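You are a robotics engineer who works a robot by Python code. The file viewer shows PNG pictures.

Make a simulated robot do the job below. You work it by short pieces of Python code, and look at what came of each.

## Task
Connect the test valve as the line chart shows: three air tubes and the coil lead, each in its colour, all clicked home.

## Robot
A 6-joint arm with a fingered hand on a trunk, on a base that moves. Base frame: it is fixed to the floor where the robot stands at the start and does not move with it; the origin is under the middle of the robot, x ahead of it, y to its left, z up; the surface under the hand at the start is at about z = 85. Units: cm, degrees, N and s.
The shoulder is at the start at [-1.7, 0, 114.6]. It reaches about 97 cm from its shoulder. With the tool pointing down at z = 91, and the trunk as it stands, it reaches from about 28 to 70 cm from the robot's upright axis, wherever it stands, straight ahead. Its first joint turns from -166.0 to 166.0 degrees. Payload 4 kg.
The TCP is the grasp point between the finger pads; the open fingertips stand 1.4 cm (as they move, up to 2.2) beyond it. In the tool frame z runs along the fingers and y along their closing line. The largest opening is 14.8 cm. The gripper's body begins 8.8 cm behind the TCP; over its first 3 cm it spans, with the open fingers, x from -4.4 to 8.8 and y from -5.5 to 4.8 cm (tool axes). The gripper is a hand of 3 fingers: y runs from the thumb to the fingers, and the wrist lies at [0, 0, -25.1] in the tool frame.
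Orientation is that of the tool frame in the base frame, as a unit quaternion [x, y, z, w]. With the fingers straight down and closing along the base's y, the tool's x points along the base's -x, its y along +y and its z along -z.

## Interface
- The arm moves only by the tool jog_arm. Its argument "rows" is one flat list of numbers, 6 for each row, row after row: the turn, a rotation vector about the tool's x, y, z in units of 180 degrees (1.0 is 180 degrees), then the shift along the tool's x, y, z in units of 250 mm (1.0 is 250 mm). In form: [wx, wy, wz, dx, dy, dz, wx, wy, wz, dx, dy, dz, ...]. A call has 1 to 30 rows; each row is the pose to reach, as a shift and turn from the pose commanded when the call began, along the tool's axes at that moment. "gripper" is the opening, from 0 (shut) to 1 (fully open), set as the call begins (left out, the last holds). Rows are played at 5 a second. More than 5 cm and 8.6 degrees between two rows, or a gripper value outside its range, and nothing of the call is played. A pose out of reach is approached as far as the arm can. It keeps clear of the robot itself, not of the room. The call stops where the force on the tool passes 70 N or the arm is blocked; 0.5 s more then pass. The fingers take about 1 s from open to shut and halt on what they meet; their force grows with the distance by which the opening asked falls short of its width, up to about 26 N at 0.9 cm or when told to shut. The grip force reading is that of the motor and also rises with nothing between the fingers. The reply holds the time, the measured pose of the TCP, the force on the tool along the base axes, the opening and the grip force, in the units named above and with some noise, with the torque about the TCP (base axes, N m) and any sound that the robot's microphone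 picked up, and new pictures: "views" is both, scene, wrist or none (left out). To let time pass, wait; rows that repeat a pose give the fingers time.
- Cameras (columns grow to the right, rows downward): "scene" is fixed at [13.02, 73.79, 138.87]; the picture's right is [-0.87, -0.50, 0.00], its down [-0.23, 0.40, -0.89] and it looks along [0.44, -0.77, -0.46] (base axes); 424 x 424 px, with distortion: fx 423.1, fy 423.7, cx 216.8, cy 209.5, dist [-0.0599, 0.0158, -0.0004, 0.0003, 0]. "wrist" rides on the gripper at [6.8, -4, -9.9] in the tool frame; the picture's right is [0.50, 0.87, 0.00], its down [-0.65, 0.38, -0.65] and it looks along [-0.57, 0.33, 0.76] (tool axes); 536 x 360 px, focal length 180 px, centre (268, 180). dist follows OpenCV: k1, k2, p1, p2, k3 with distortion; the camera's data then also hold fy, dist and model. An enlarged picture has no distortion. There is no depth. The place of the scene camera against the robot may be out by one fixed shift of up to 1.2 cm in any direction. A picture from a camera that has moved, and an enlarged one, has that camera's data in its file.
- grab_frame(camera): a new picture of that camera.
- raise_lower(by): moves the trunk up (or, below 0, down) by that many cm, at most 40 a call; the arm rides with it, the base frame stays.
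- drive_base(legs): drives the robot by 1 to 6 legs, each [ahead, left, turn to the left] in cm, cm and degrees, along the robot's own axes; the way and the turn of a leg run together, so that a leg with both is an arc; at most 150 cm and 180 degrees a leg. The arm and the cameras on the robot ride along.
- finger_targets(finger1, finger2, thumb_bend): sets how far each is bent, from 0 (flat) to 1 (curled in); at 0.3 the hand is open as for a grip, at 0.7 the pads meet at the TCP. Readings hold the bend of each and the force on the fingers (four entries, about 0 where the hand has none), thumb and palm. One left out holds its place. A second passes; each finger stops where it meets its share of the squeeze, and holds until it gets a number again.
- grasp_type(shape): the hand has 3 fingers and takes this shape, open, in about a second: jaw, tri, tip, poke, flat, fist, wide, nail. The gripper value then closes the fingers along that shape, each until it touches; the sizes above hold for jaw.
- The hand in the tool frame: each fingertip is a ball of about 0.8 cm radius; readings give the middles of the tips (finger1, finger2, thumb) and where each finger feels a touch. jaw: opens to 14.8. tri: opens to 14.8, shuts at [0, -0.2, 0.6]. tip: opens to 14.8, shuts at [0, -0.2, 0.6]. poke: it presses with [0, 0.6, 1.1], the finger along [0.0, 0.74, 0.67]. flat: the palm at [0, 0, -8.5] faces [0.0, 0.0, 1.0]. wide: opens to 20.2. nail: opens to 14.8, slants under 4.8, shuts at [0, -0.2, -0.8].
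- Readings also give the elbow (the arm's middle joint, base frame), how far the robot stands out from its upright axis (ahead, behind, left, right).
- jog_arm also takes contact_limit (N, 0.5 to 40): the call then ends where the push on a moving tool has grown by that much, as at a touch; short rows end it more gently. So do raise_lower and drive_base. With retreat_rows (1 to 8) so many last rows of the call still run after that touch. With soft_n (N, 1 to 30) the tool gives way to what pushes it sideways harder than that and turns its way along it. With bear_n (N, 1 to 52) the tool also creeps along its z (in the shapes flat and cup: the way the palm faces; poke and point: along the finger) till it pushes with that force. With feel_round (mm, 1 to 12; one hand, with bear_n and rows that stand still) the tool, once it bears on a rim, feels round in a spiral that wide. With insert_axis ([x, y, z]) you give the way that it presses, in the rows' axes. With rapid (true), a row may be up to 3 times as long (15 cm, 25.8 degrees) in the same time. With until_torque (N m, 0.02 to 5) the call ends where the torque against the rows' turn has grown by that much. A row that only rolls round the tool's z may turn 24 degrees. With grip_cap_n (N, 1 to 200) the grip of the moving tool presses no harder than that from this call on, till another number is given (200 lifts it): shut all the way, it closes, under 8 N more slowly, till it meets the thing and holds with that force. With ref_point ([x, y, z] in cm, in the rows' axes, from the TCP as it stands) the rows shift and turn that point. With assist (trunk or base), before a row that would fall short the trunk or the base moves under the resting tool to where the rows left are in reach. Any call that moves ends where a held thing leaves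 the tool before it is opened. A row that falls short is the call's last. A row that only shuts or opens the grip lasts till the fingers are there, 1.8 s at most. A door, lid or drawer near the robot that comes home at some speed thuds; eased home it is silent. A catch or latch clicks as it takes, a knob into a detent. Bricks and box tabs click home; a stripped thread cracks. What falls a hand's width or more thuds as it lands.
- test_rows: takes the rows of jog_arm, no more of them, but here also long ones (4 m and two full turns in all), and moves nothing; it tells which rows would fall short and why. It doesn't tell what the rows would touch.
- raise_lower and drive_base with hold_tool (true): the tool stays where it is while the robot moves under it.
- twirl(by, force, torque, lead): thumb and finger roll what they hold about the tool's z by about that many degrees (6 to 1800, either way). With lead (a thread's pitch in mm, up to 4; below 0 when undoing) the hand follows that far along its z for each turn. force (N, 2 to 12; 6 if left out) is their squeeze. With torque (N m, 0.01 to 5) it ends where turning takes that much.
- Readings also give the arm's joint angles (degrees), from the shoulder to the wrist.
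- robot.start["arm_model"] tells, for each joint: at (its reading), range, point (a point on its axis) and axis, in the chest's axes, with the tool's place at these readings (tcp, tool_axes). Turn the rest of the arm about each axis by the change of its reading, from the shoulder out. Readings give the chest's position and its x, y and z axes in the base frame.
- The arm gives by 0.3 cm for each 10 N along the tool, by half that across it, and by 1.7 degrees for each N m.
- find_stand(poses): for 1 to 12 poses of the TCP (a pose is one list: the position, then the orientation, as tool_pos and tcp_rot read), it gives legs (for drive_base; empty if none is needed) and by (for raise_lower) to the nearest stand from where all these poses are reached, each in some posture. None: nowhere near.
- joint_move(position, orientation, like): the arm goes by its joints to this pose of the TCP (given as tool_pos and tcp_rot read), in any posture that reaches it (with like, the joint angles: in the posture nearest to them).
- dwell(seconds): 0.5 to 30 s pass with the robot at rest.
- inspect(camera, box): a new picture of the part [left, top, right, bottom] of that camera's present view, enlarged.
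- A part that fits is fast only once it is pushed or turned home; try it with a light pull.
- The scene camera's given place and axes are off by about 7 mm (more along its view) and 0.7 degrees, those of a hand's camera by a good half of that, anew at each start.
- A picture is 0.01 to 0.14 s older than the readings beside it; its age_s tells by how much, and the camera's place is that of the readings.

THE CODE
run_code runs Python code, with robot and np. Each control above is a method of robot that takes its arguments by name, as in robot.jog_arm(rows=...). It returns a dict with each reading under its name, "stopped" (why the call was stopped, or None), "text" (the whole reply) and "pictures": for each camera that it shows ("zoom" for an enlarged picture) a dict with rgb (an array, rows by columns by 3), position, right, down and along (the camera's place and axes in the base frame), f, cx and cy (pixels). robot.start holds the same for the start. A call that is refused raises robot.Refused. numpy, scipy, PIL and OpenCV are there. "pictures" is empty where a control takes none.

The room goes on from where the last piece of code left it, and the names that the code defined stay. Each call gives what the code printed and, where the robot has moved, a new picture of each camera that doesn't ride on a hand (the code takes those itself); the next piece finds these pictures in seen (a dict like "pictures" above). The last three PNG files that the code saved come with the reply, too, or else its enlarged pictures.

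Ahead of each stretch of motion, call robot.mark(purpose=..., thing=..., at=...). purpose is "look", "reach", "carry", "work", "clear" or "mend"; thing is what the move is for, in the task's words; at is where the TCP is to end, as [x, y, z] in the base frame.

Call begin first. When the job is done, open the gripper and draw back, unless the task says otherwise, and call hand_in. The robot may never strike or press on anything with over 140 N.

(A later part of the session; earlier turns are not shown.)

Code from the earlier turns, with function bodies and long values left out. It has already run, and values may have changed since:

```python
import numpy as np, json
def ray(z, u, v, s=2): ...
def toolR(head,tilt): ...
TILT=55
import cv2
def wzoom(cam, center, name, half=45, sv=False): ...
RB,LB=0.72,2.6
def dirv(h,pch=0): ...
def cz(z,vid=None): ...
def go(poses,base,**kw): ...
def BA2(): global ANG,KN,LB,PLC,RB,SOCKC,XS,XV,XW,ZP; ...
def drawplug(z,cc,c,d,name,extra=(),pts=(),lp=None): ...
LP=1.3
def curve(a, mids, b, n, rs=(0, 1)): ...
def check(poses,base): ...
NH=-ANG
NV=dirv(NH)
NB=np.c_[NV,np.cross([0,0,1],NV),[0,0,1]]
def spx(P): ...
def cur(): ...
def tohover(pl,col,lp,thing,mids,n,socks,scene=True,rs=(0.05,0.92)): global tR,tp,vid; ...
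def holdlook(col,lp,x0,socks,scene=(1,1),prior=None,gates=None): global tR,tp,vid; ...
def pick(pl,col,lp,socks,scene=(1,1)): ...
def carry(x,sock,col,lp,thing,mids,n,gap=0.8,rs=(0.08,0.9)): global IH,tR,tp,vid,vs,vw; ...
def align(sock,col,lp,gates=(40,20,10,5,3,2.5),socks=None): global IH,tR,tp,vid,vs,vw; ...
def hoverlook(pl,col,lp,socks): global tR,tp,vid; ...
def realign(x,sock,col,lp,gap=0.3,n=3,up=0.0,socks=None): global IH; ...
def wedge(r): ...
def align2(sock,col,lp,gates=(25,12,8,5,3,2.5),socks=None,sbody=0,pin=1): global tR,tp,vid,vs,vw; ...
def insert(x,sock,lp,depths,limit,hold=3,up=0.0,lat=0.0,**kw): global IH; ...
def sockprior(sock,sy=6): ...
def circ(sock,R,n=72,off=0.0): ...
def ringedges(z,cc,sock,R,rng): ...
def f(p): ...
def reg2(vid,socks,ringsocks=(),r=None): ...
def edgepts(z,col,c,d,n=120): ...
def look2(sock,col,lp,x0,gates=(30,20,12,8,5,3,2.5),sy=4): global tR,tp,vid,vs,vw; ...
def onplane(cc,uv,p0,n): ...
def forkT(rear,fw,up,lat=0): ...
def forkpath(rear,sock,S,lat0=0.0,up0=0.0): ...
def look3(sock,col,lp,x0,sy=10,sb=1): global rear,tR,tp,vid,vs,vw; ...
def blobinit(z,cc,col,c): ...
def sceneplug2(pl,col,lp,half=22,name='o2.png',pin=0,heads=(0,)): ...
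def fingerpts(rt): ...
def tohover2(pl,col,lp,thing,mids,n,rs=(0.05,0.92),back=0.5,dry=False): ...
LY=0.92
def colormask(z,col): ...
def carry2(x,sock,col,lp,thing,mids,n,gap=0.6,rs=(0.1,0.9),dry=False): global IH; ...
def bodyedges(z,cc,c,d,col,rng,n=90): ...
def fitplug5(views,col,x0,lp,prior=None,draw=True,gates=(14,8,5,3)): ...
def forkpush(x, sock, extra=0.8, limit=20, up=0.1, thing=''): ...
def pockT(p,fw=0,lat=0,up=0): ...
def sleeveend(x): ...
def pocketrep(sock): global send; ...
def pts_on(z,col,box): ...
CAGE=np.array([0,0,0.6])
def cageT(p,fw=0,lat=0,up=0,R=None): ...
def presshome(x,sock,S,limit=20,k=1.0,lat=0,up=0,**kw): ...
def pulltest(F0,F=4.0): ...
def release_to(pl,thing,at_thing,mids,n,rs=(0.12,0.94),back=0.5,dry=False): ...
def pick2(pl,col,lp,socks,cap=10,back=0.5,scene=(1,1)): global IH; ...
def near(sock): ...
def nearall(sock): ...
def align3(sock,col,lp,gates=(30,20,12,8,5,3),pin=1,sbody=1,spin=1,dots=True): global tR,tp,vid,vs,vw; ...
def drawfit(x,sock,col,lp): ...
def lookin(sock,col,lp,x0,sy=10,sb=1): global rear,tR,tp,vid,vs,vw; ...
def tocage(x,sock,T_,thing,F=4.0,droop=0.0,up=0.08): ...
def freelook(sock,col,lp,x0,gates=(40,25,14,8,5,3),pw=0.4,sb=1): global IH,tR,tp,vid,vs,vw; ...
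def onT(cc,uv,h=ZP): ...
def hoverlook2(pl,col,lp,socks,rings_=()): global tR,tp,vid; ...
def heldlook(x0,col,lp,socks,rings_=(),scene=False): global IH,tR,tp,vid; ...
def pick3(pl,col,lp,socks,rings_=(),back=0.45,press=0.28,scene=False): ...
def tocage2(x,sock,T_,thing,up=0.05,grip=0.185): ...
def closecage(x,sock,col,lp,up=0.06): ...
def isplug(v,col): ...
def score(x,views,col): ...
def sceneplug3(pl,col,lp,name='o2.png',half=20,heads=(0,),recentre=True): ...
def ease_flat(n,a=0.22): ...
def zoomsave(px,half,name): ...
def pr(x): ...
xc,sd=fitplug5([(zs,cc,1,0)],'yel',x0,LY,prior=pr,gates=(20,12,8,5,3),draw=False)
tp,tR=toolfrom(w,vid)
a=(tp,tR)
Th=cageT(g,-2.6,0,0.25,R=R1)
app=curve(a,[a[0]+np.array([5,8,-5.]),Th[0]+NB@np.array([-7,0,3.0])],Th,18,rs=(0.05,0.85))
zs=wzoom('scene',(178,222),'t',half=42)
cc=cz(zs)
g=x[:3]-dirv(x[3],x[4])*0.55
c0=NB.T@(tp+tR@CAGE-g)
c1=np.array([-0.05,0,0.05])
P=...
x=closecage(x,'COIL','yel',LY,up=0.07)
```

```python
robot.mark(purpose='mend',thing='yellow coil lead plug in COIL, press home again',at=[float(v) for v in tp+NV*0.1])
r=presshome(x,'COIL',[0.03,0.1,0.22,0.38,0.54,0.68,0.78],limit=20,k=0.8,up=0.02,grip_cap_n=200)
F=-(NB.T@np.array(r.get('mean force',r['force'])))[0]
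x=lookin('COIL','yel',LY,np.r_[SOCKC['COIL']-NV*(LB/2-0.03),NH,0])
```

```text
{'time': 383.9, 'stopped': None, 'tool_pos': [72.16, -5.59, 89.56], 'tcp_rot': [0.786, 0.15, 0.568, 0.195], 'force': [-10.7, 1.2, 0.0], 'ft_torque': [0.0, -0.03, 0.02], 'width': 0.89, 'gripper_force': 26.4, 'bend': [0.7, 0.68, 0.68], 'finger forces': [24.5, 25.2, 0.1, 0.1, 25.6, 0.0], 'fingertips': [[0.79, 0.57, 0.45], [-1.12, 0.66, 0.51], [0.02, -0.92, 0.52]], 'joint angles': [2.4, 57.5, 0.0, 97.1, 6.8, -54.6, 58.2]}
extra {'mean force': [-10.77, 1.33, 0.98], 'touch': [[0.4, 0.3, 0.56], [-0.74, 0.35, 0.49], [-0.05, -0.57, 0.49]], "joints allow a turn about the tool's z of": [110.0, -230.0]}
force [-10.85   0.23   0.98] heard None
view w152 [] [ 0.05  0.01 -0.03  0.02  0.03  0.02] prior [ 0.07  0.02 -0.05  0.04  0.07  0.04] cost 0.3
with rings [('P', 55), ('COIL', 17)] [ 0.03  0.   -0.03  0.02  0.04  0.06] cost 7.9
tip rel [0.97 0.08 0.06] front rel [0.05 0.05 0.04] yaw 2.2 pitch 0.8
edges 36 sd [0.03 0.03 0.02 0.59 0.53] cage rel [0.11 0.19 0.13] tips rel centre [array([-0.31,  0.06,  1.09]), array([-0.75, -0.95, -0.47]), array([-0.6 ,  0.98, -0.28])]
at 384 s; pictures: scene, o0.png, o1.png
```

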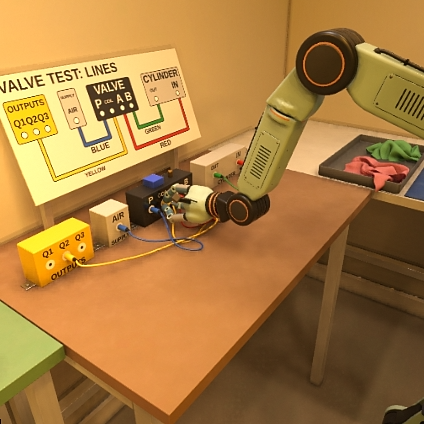

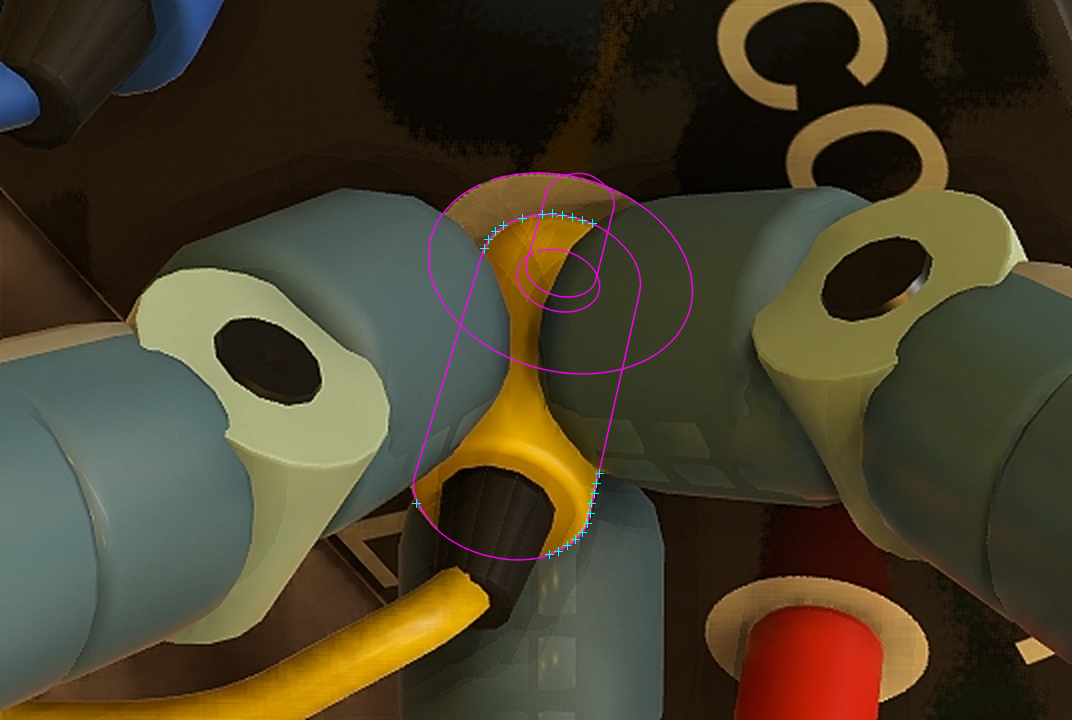

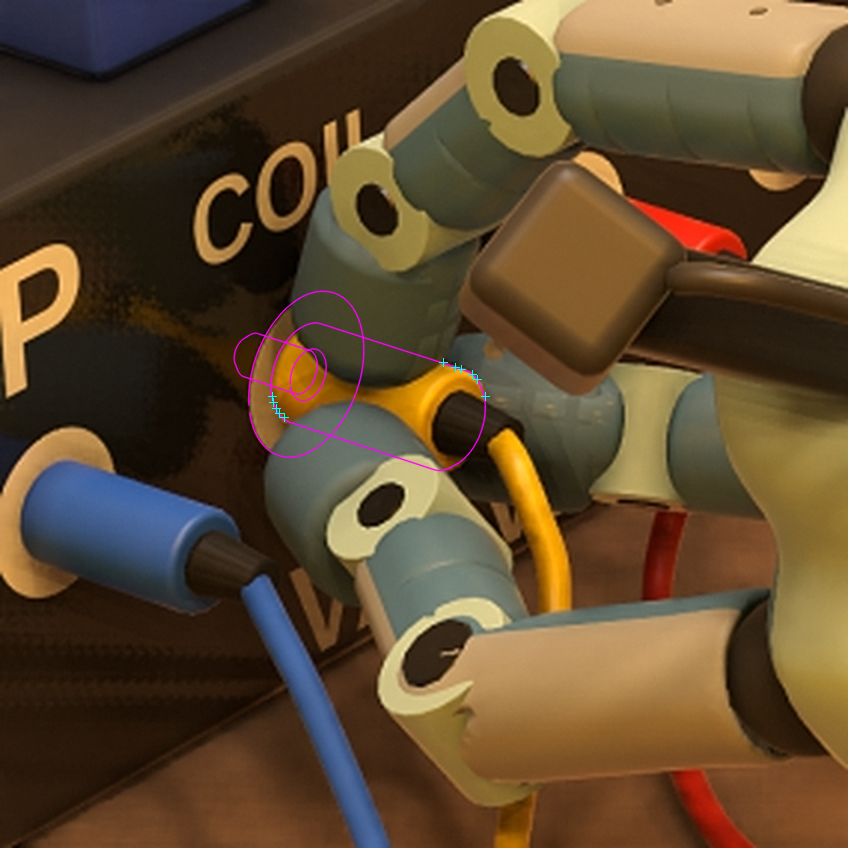

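```python
robot.mark(purpose='work',thing='yellow coil lead plug in COIL, light pull to check',at=[float(v) for v in tp-NV*0.2])
r=pulltest(F,5.5)
x=lookin('COIL','yel',LY,x)
```

```text
{'time': 385.4, 'stopped': None, 'tool_pos': [72.06, -5.61, 89.56], 'tcp_rot': [0.784, 0.149, 0.57, 0.195], 'force': [3.8, 0.8, -0.4], 'ft_torque': [-0.01, -0.04, 0.0], 'width': 0.87, 'gripper_force': 25.9, 'bend': [0.7, 0.68, 0.68], 'finger forces': [21.9, 23.5, 0.1, 0.0, 24.3, 0.0], 'fingertips': [[0.87, 0.55, 0.54], [-0.96, 0.63, 0.58], [0.02, -0.92, 0.52]], 'joint angles': [2.4, 57.3, 0.0, 97.7, 6.6, -55.3, 58.3]}
extra {'mean force': [4.04, -0.17, -0.11], 'touch': [[0.43, 0.36, 0.63], [-0.7, 0.38, 0.51], [-0.16, -0.65, 0.52]], "joints allow a turn about the tool's z of": [110.0, -230.0]}
force [ 4.04  0.24 -0.11] heard None
view w153 [] [ 0.07 -0.02 -0.08  0.04 -0.01 -0.03] prior [ 0.11 -0.04 -0.13  0.1  -0.03 -0.07] cost 0.9
with rings [('P', 55), ('COIL', 19)] [ 0.07 -0.05 -0.1   0.05  0.01  0.02] cost 8.4
tip rel [0.96 0.1  0.06] front rel [0.04 0.05 0.05] yaw 2.9 pitch 0.7
edges 29 sd [0.03 0.03 0.02 0.71 0.6 ] cage rel [0.02 0.18 0.13] tips rel centre [array([-0.3 ,  0.1 ,  1.13]), array([-0.73, -0.86, -0.38]), array([-0.69,  0.97, -0.28])]
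at 385 s; pictures: scene, o0.png, o1.png
```

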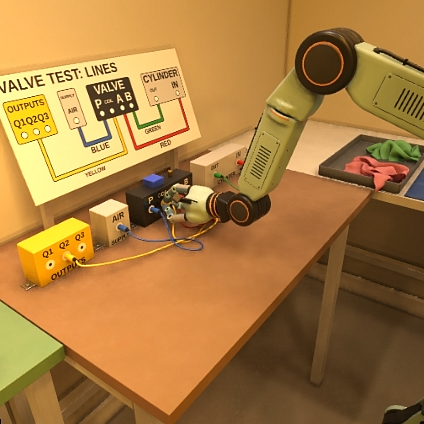

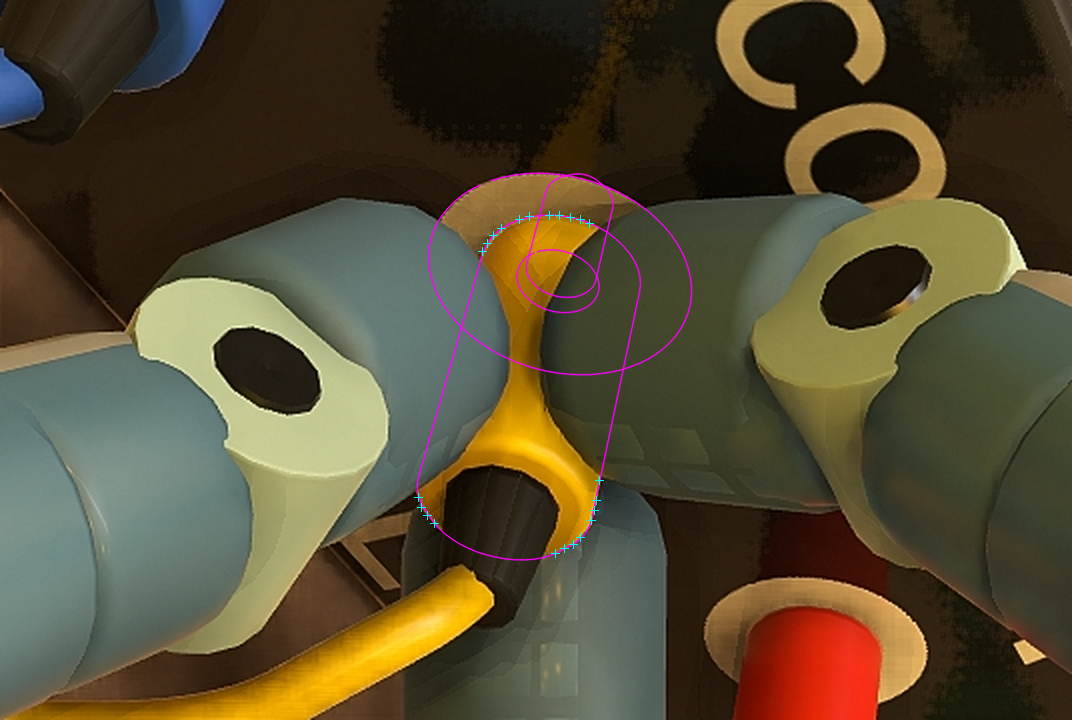

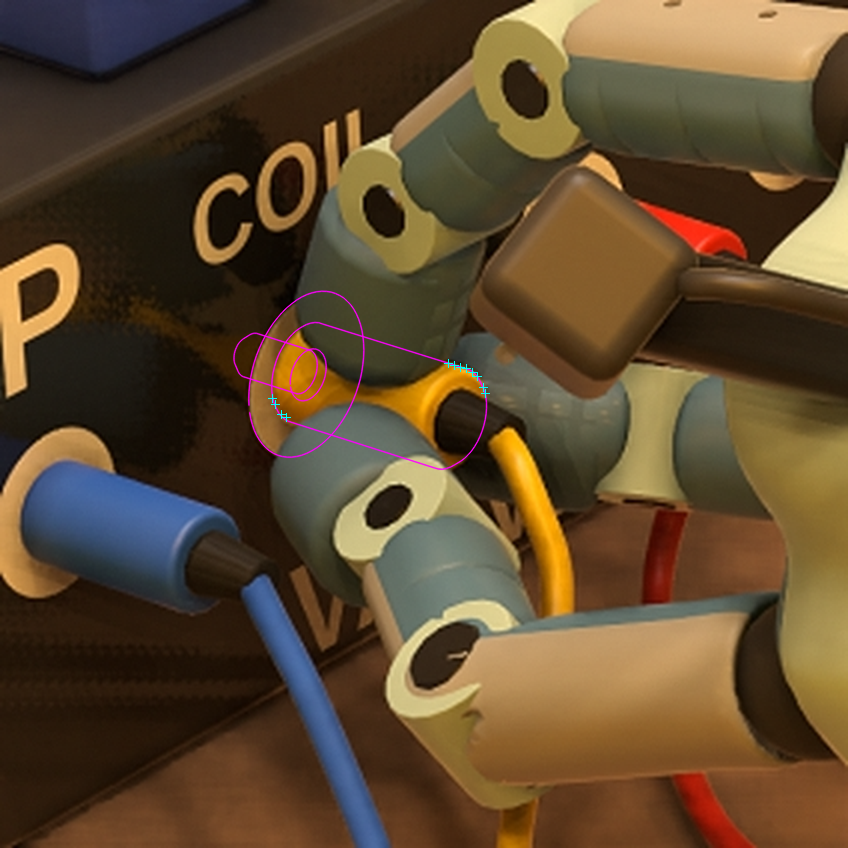

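```python
a=(tp,tR)
first=[a]+[(a[0]+NB@np.array(s),a[1]) for s in ((-0.15,-0.08,-0.05),(-0.7,-0.13,-0.08),(-1.6,-0.13,-0.05),(-2.8,-0.13,0.15))]
b=first[-1];Tend=(np.array([48.,-16.,106.]),toolR(NH,TILT-3))
back=curve(b,[b[0]+NB@np.array([-7,0,4.5])],Tend,13,rs=(0.1,0.95))
check(first+back,a);print(np.array([NB.T@(p[0]-a[0]) for p in back[:4]]).round(1).tolist())
robot.mark(purpose='clear',thing='yellow coil lead plug in COIL',at=[float(v) for v in Tend[0]])
r=go(first+back[:3],a,gripper=0.16)
r=go(back[3:],back[2],gripper=0.8)
def finalcheck():
    tiles=[]
    for s,col,lp in (('Q2','yel',LY),('AIR','blu',LP),('P','blu',LP),('COIL','yel',LY),('A','red',LP),('B','grn',LP),('OUT','grn',LP),('IN','red',LP)):
        zs=wzoom('scene',spx(SOCKC[s]-NV*1.2),'t',half=16);cc=cz(zs);res=[]
        for df in (0,-0.3):
            x0=np.r_[SOCKC[s]-NV*(LB/2-df),NH,0]
            def pr(x,s=s):
                e=NB.T@(x[:3]+dirv(x[3],x[4])*LB/2-SOCKC[s]);return np.r_[e[1]/0.005,e[2]/0.03,(x[3]-NH)/2,x[4]/5]
            xx,sd=fitplug5([(zs,cc,1,0)],col,x0,lp,prior=pr,gates=(20,12,8,5,3),draw=False)
            res.append((score(xx,[(zs,cc,1,0)],col),xx))
        n,xx=max(res,key=lambda t:t[0]);print(s,col,'edges',n,'front rel',(NB.T@(xx[:3]+dirv(xx[3],xx[4])*LB/2-SOCKC[s])).round(2),'yaw',round(xx[3]-NH,1),'pitch',round(xx[4],1))
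        drawplug(zs,cc,SOCKC[s]-NV*(LB/2-0.03),NV,'tile.png',lp=0.01);tiles.append(cv2.resize(cv2.imread('tile.png'),(424,424),interpolation=cv2.INTER_AREA))
    cv2.imwrite('o0.png',np.vstack([np.hstack(tiles[:4]),np.hstack(tiles[4:])]))
finalcheck()
```

```text
joints min [  2.   9.   0.  98. -39. -61.  58.   0.] max [ 26.  57.   0. 136.   6. -28.  86.   0.] step [ 3.  5.  0.  5. 10.  5.  8.  0.]
every row is in reach
fingertips at the last pose, as now bent (base frame): [[48.8, -16.0, 106.5], [47.9, -17.0, 105.2], [48.0, -15.0, 105.3]]
[[-3.0, -0.1, 0.3], [-4.3, -0.3, 1.2], [-6.5, -0.8, 2.7], [-8.6, -1.8, 4.3]]
{'time': 388.7, 'stopped': None, 'tool_pos': [65.44, -5.61, 92.11], 'tcp_rot': [0.793, 0.153, 0.557, 0.192], 'force': [0.4, -1.0, 0.5], 'ft_torque': [0.0, -0.01, -0.02], 'width': 2.5, 'gripper_force': 0.1, 'bend': [0.63, 0.64, 0.63], 'finger forces': [0.0, 0.1, 0.1, 0.1, 0.1, 0.1], 'fingertips': [[1.7, 1.0, 0.69], [-1.7, 1.04, 0.6], [-0.07, -2.01, 0.57]], 'joint angles': [2.9, 48.9, 0.0, 113.4, 5.7, -60.8, 59.2]}
extra {"joints allow a turn about the tool's z of": [110.0, -230.0]}
{'time': 390.9, 'stopped': None, 'tool_pos': [47.83, -15.84, 105.96], 'tcp_rot': [0.879, 0.188, 0.417, 0.136], 'force': [0.3, 0.6, 0.3], 'ft_torque': [0.02, -0.01, -0.03], 'width': 11.49, 'gripper_force': 0.1, 'bend': [0.38, 0.38, 0.4], 'finger forces': [0.0, 0.1, 0.0, 0.1, 0.0, 0.0], 'fingertips': [[5.83, 3.3, 0.61], [-5.83, 3.23, 0.65], [0.04, -6.69, 0.58]], 'joint angles': [25.4, 9.0, 0.0, 136.9, -38.0, -27.7, 84.5]}
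extra {"joints allow a turn about the tool's z of": [80.0, -250.0]}
Q2 yel edges 25 front rel [-0.09 -0.    0.03] yaw -0.4 pitch -0.4
AIR blu edges 32 front rel [ 0.03 -0.    0.01] yaw 0.1 pitch -0.2
P blu edges 34 front rel [ 0.02 -0.    0.01] yaw 0.1 pitch -0.9
COIL yel edges 26 front rel [ 0.04 -0.    0.02] yaw 2.0 pitch 1.0
A red edges 33 front rel [ 0.02  0.   -0.01] yaw 0.5 pitch 0.2
B grn edges 36 front rel [ 0.03  0.   -0.02] yaw -0.3 pitch 1.0
OUT grn edges 54 front rel [ 0.01  0.   -0.01] yaw -0.2 pitch -0.1
IN red edges 55 front rel [ 0.02  0.   -0.02] yaw -0.2 pitch 0.5
at 391 s; pictures: scene, tile.png, o0.png
```

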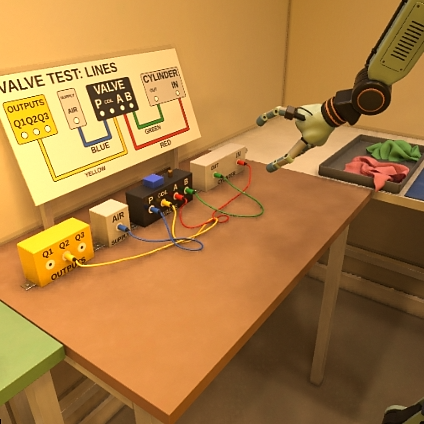

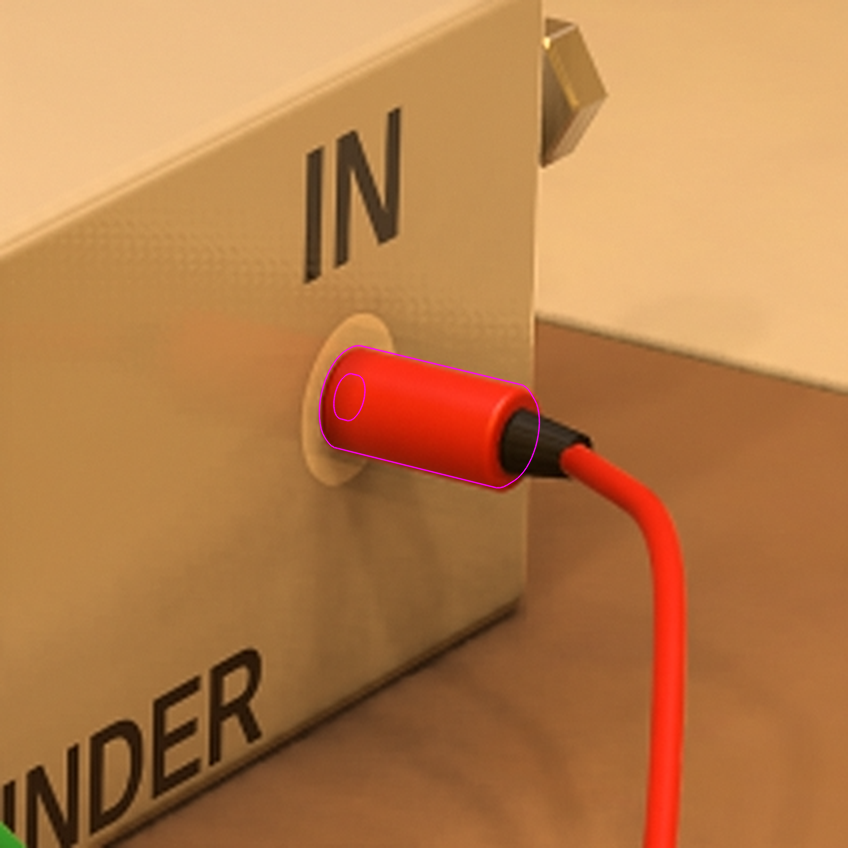

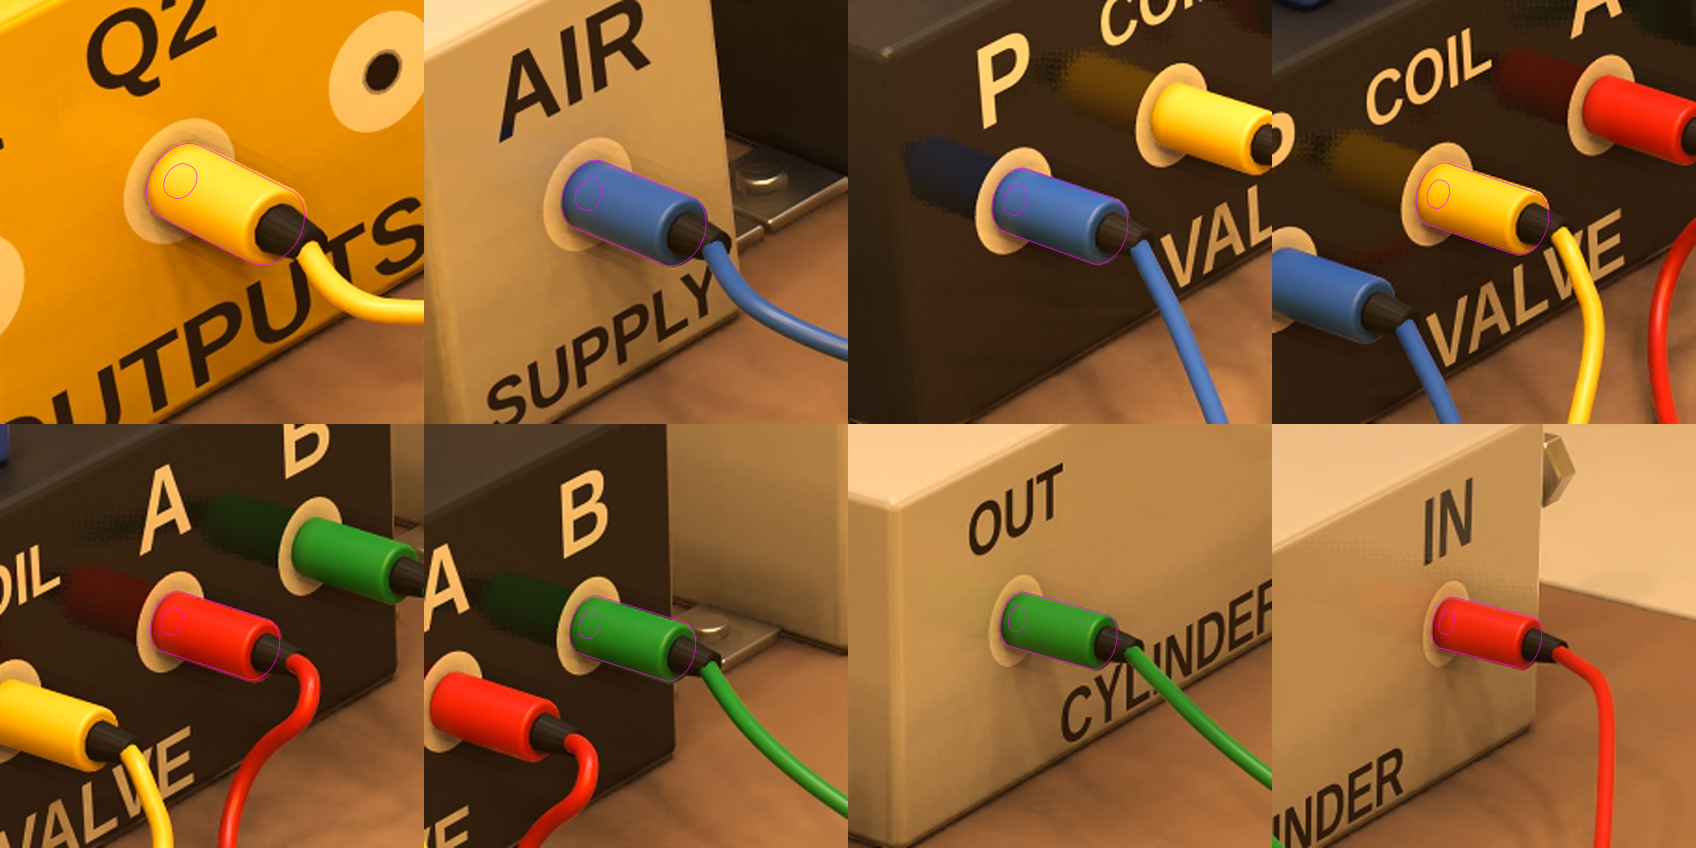

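```python
for s,name in (('Q2','o0.png'),('COIL','o1.png')):
    zs=wzoom('scene',spx(SOCKC[s]-NV*1.2),'t',half=14);cc=cz(zs)
    drawplug(zs,cc,SOCKC[s]-NV*(LB/2-0.03),NV,name,lp=0.01)
```

```text
at 391 s; pictures: o0.png, o1.png
```

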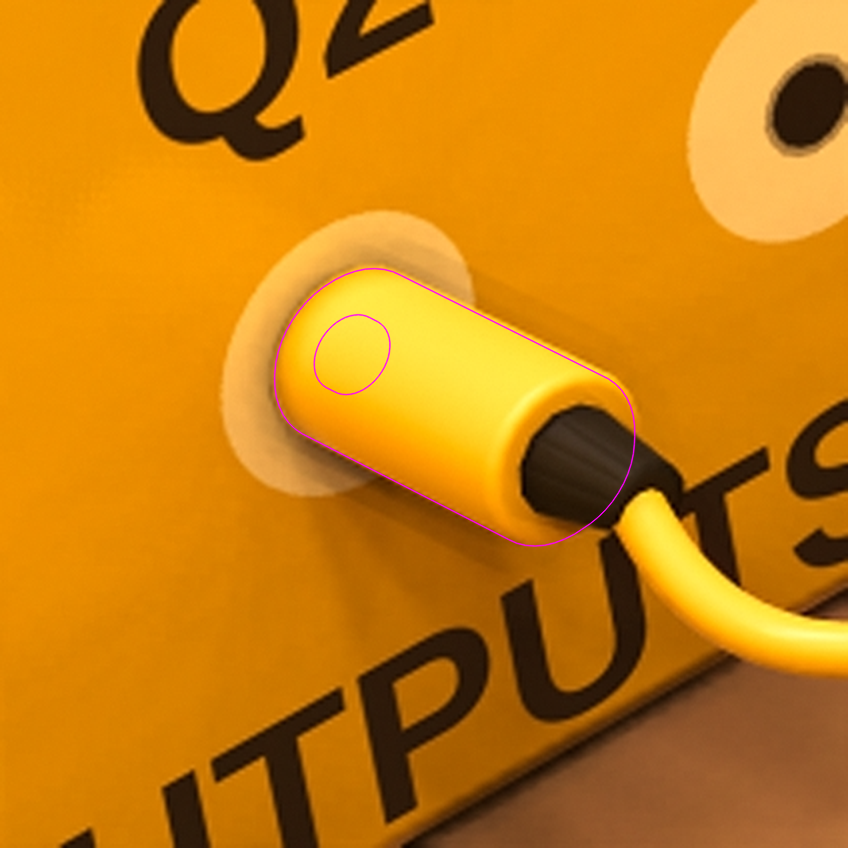

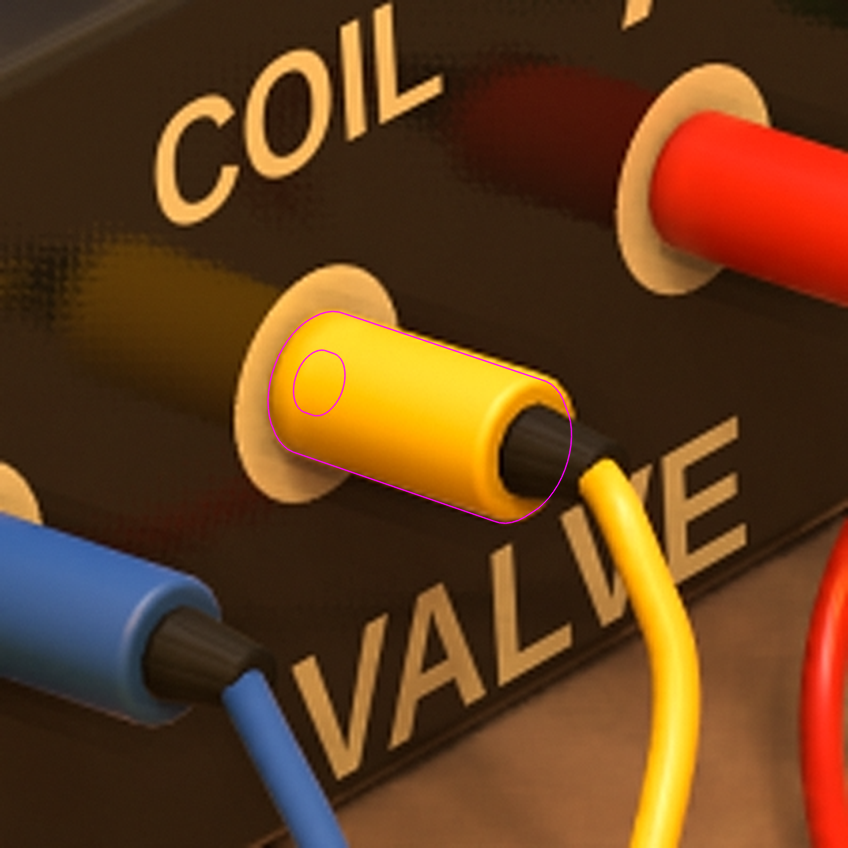

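Request:
hand_in()

```text
Handed in.
```

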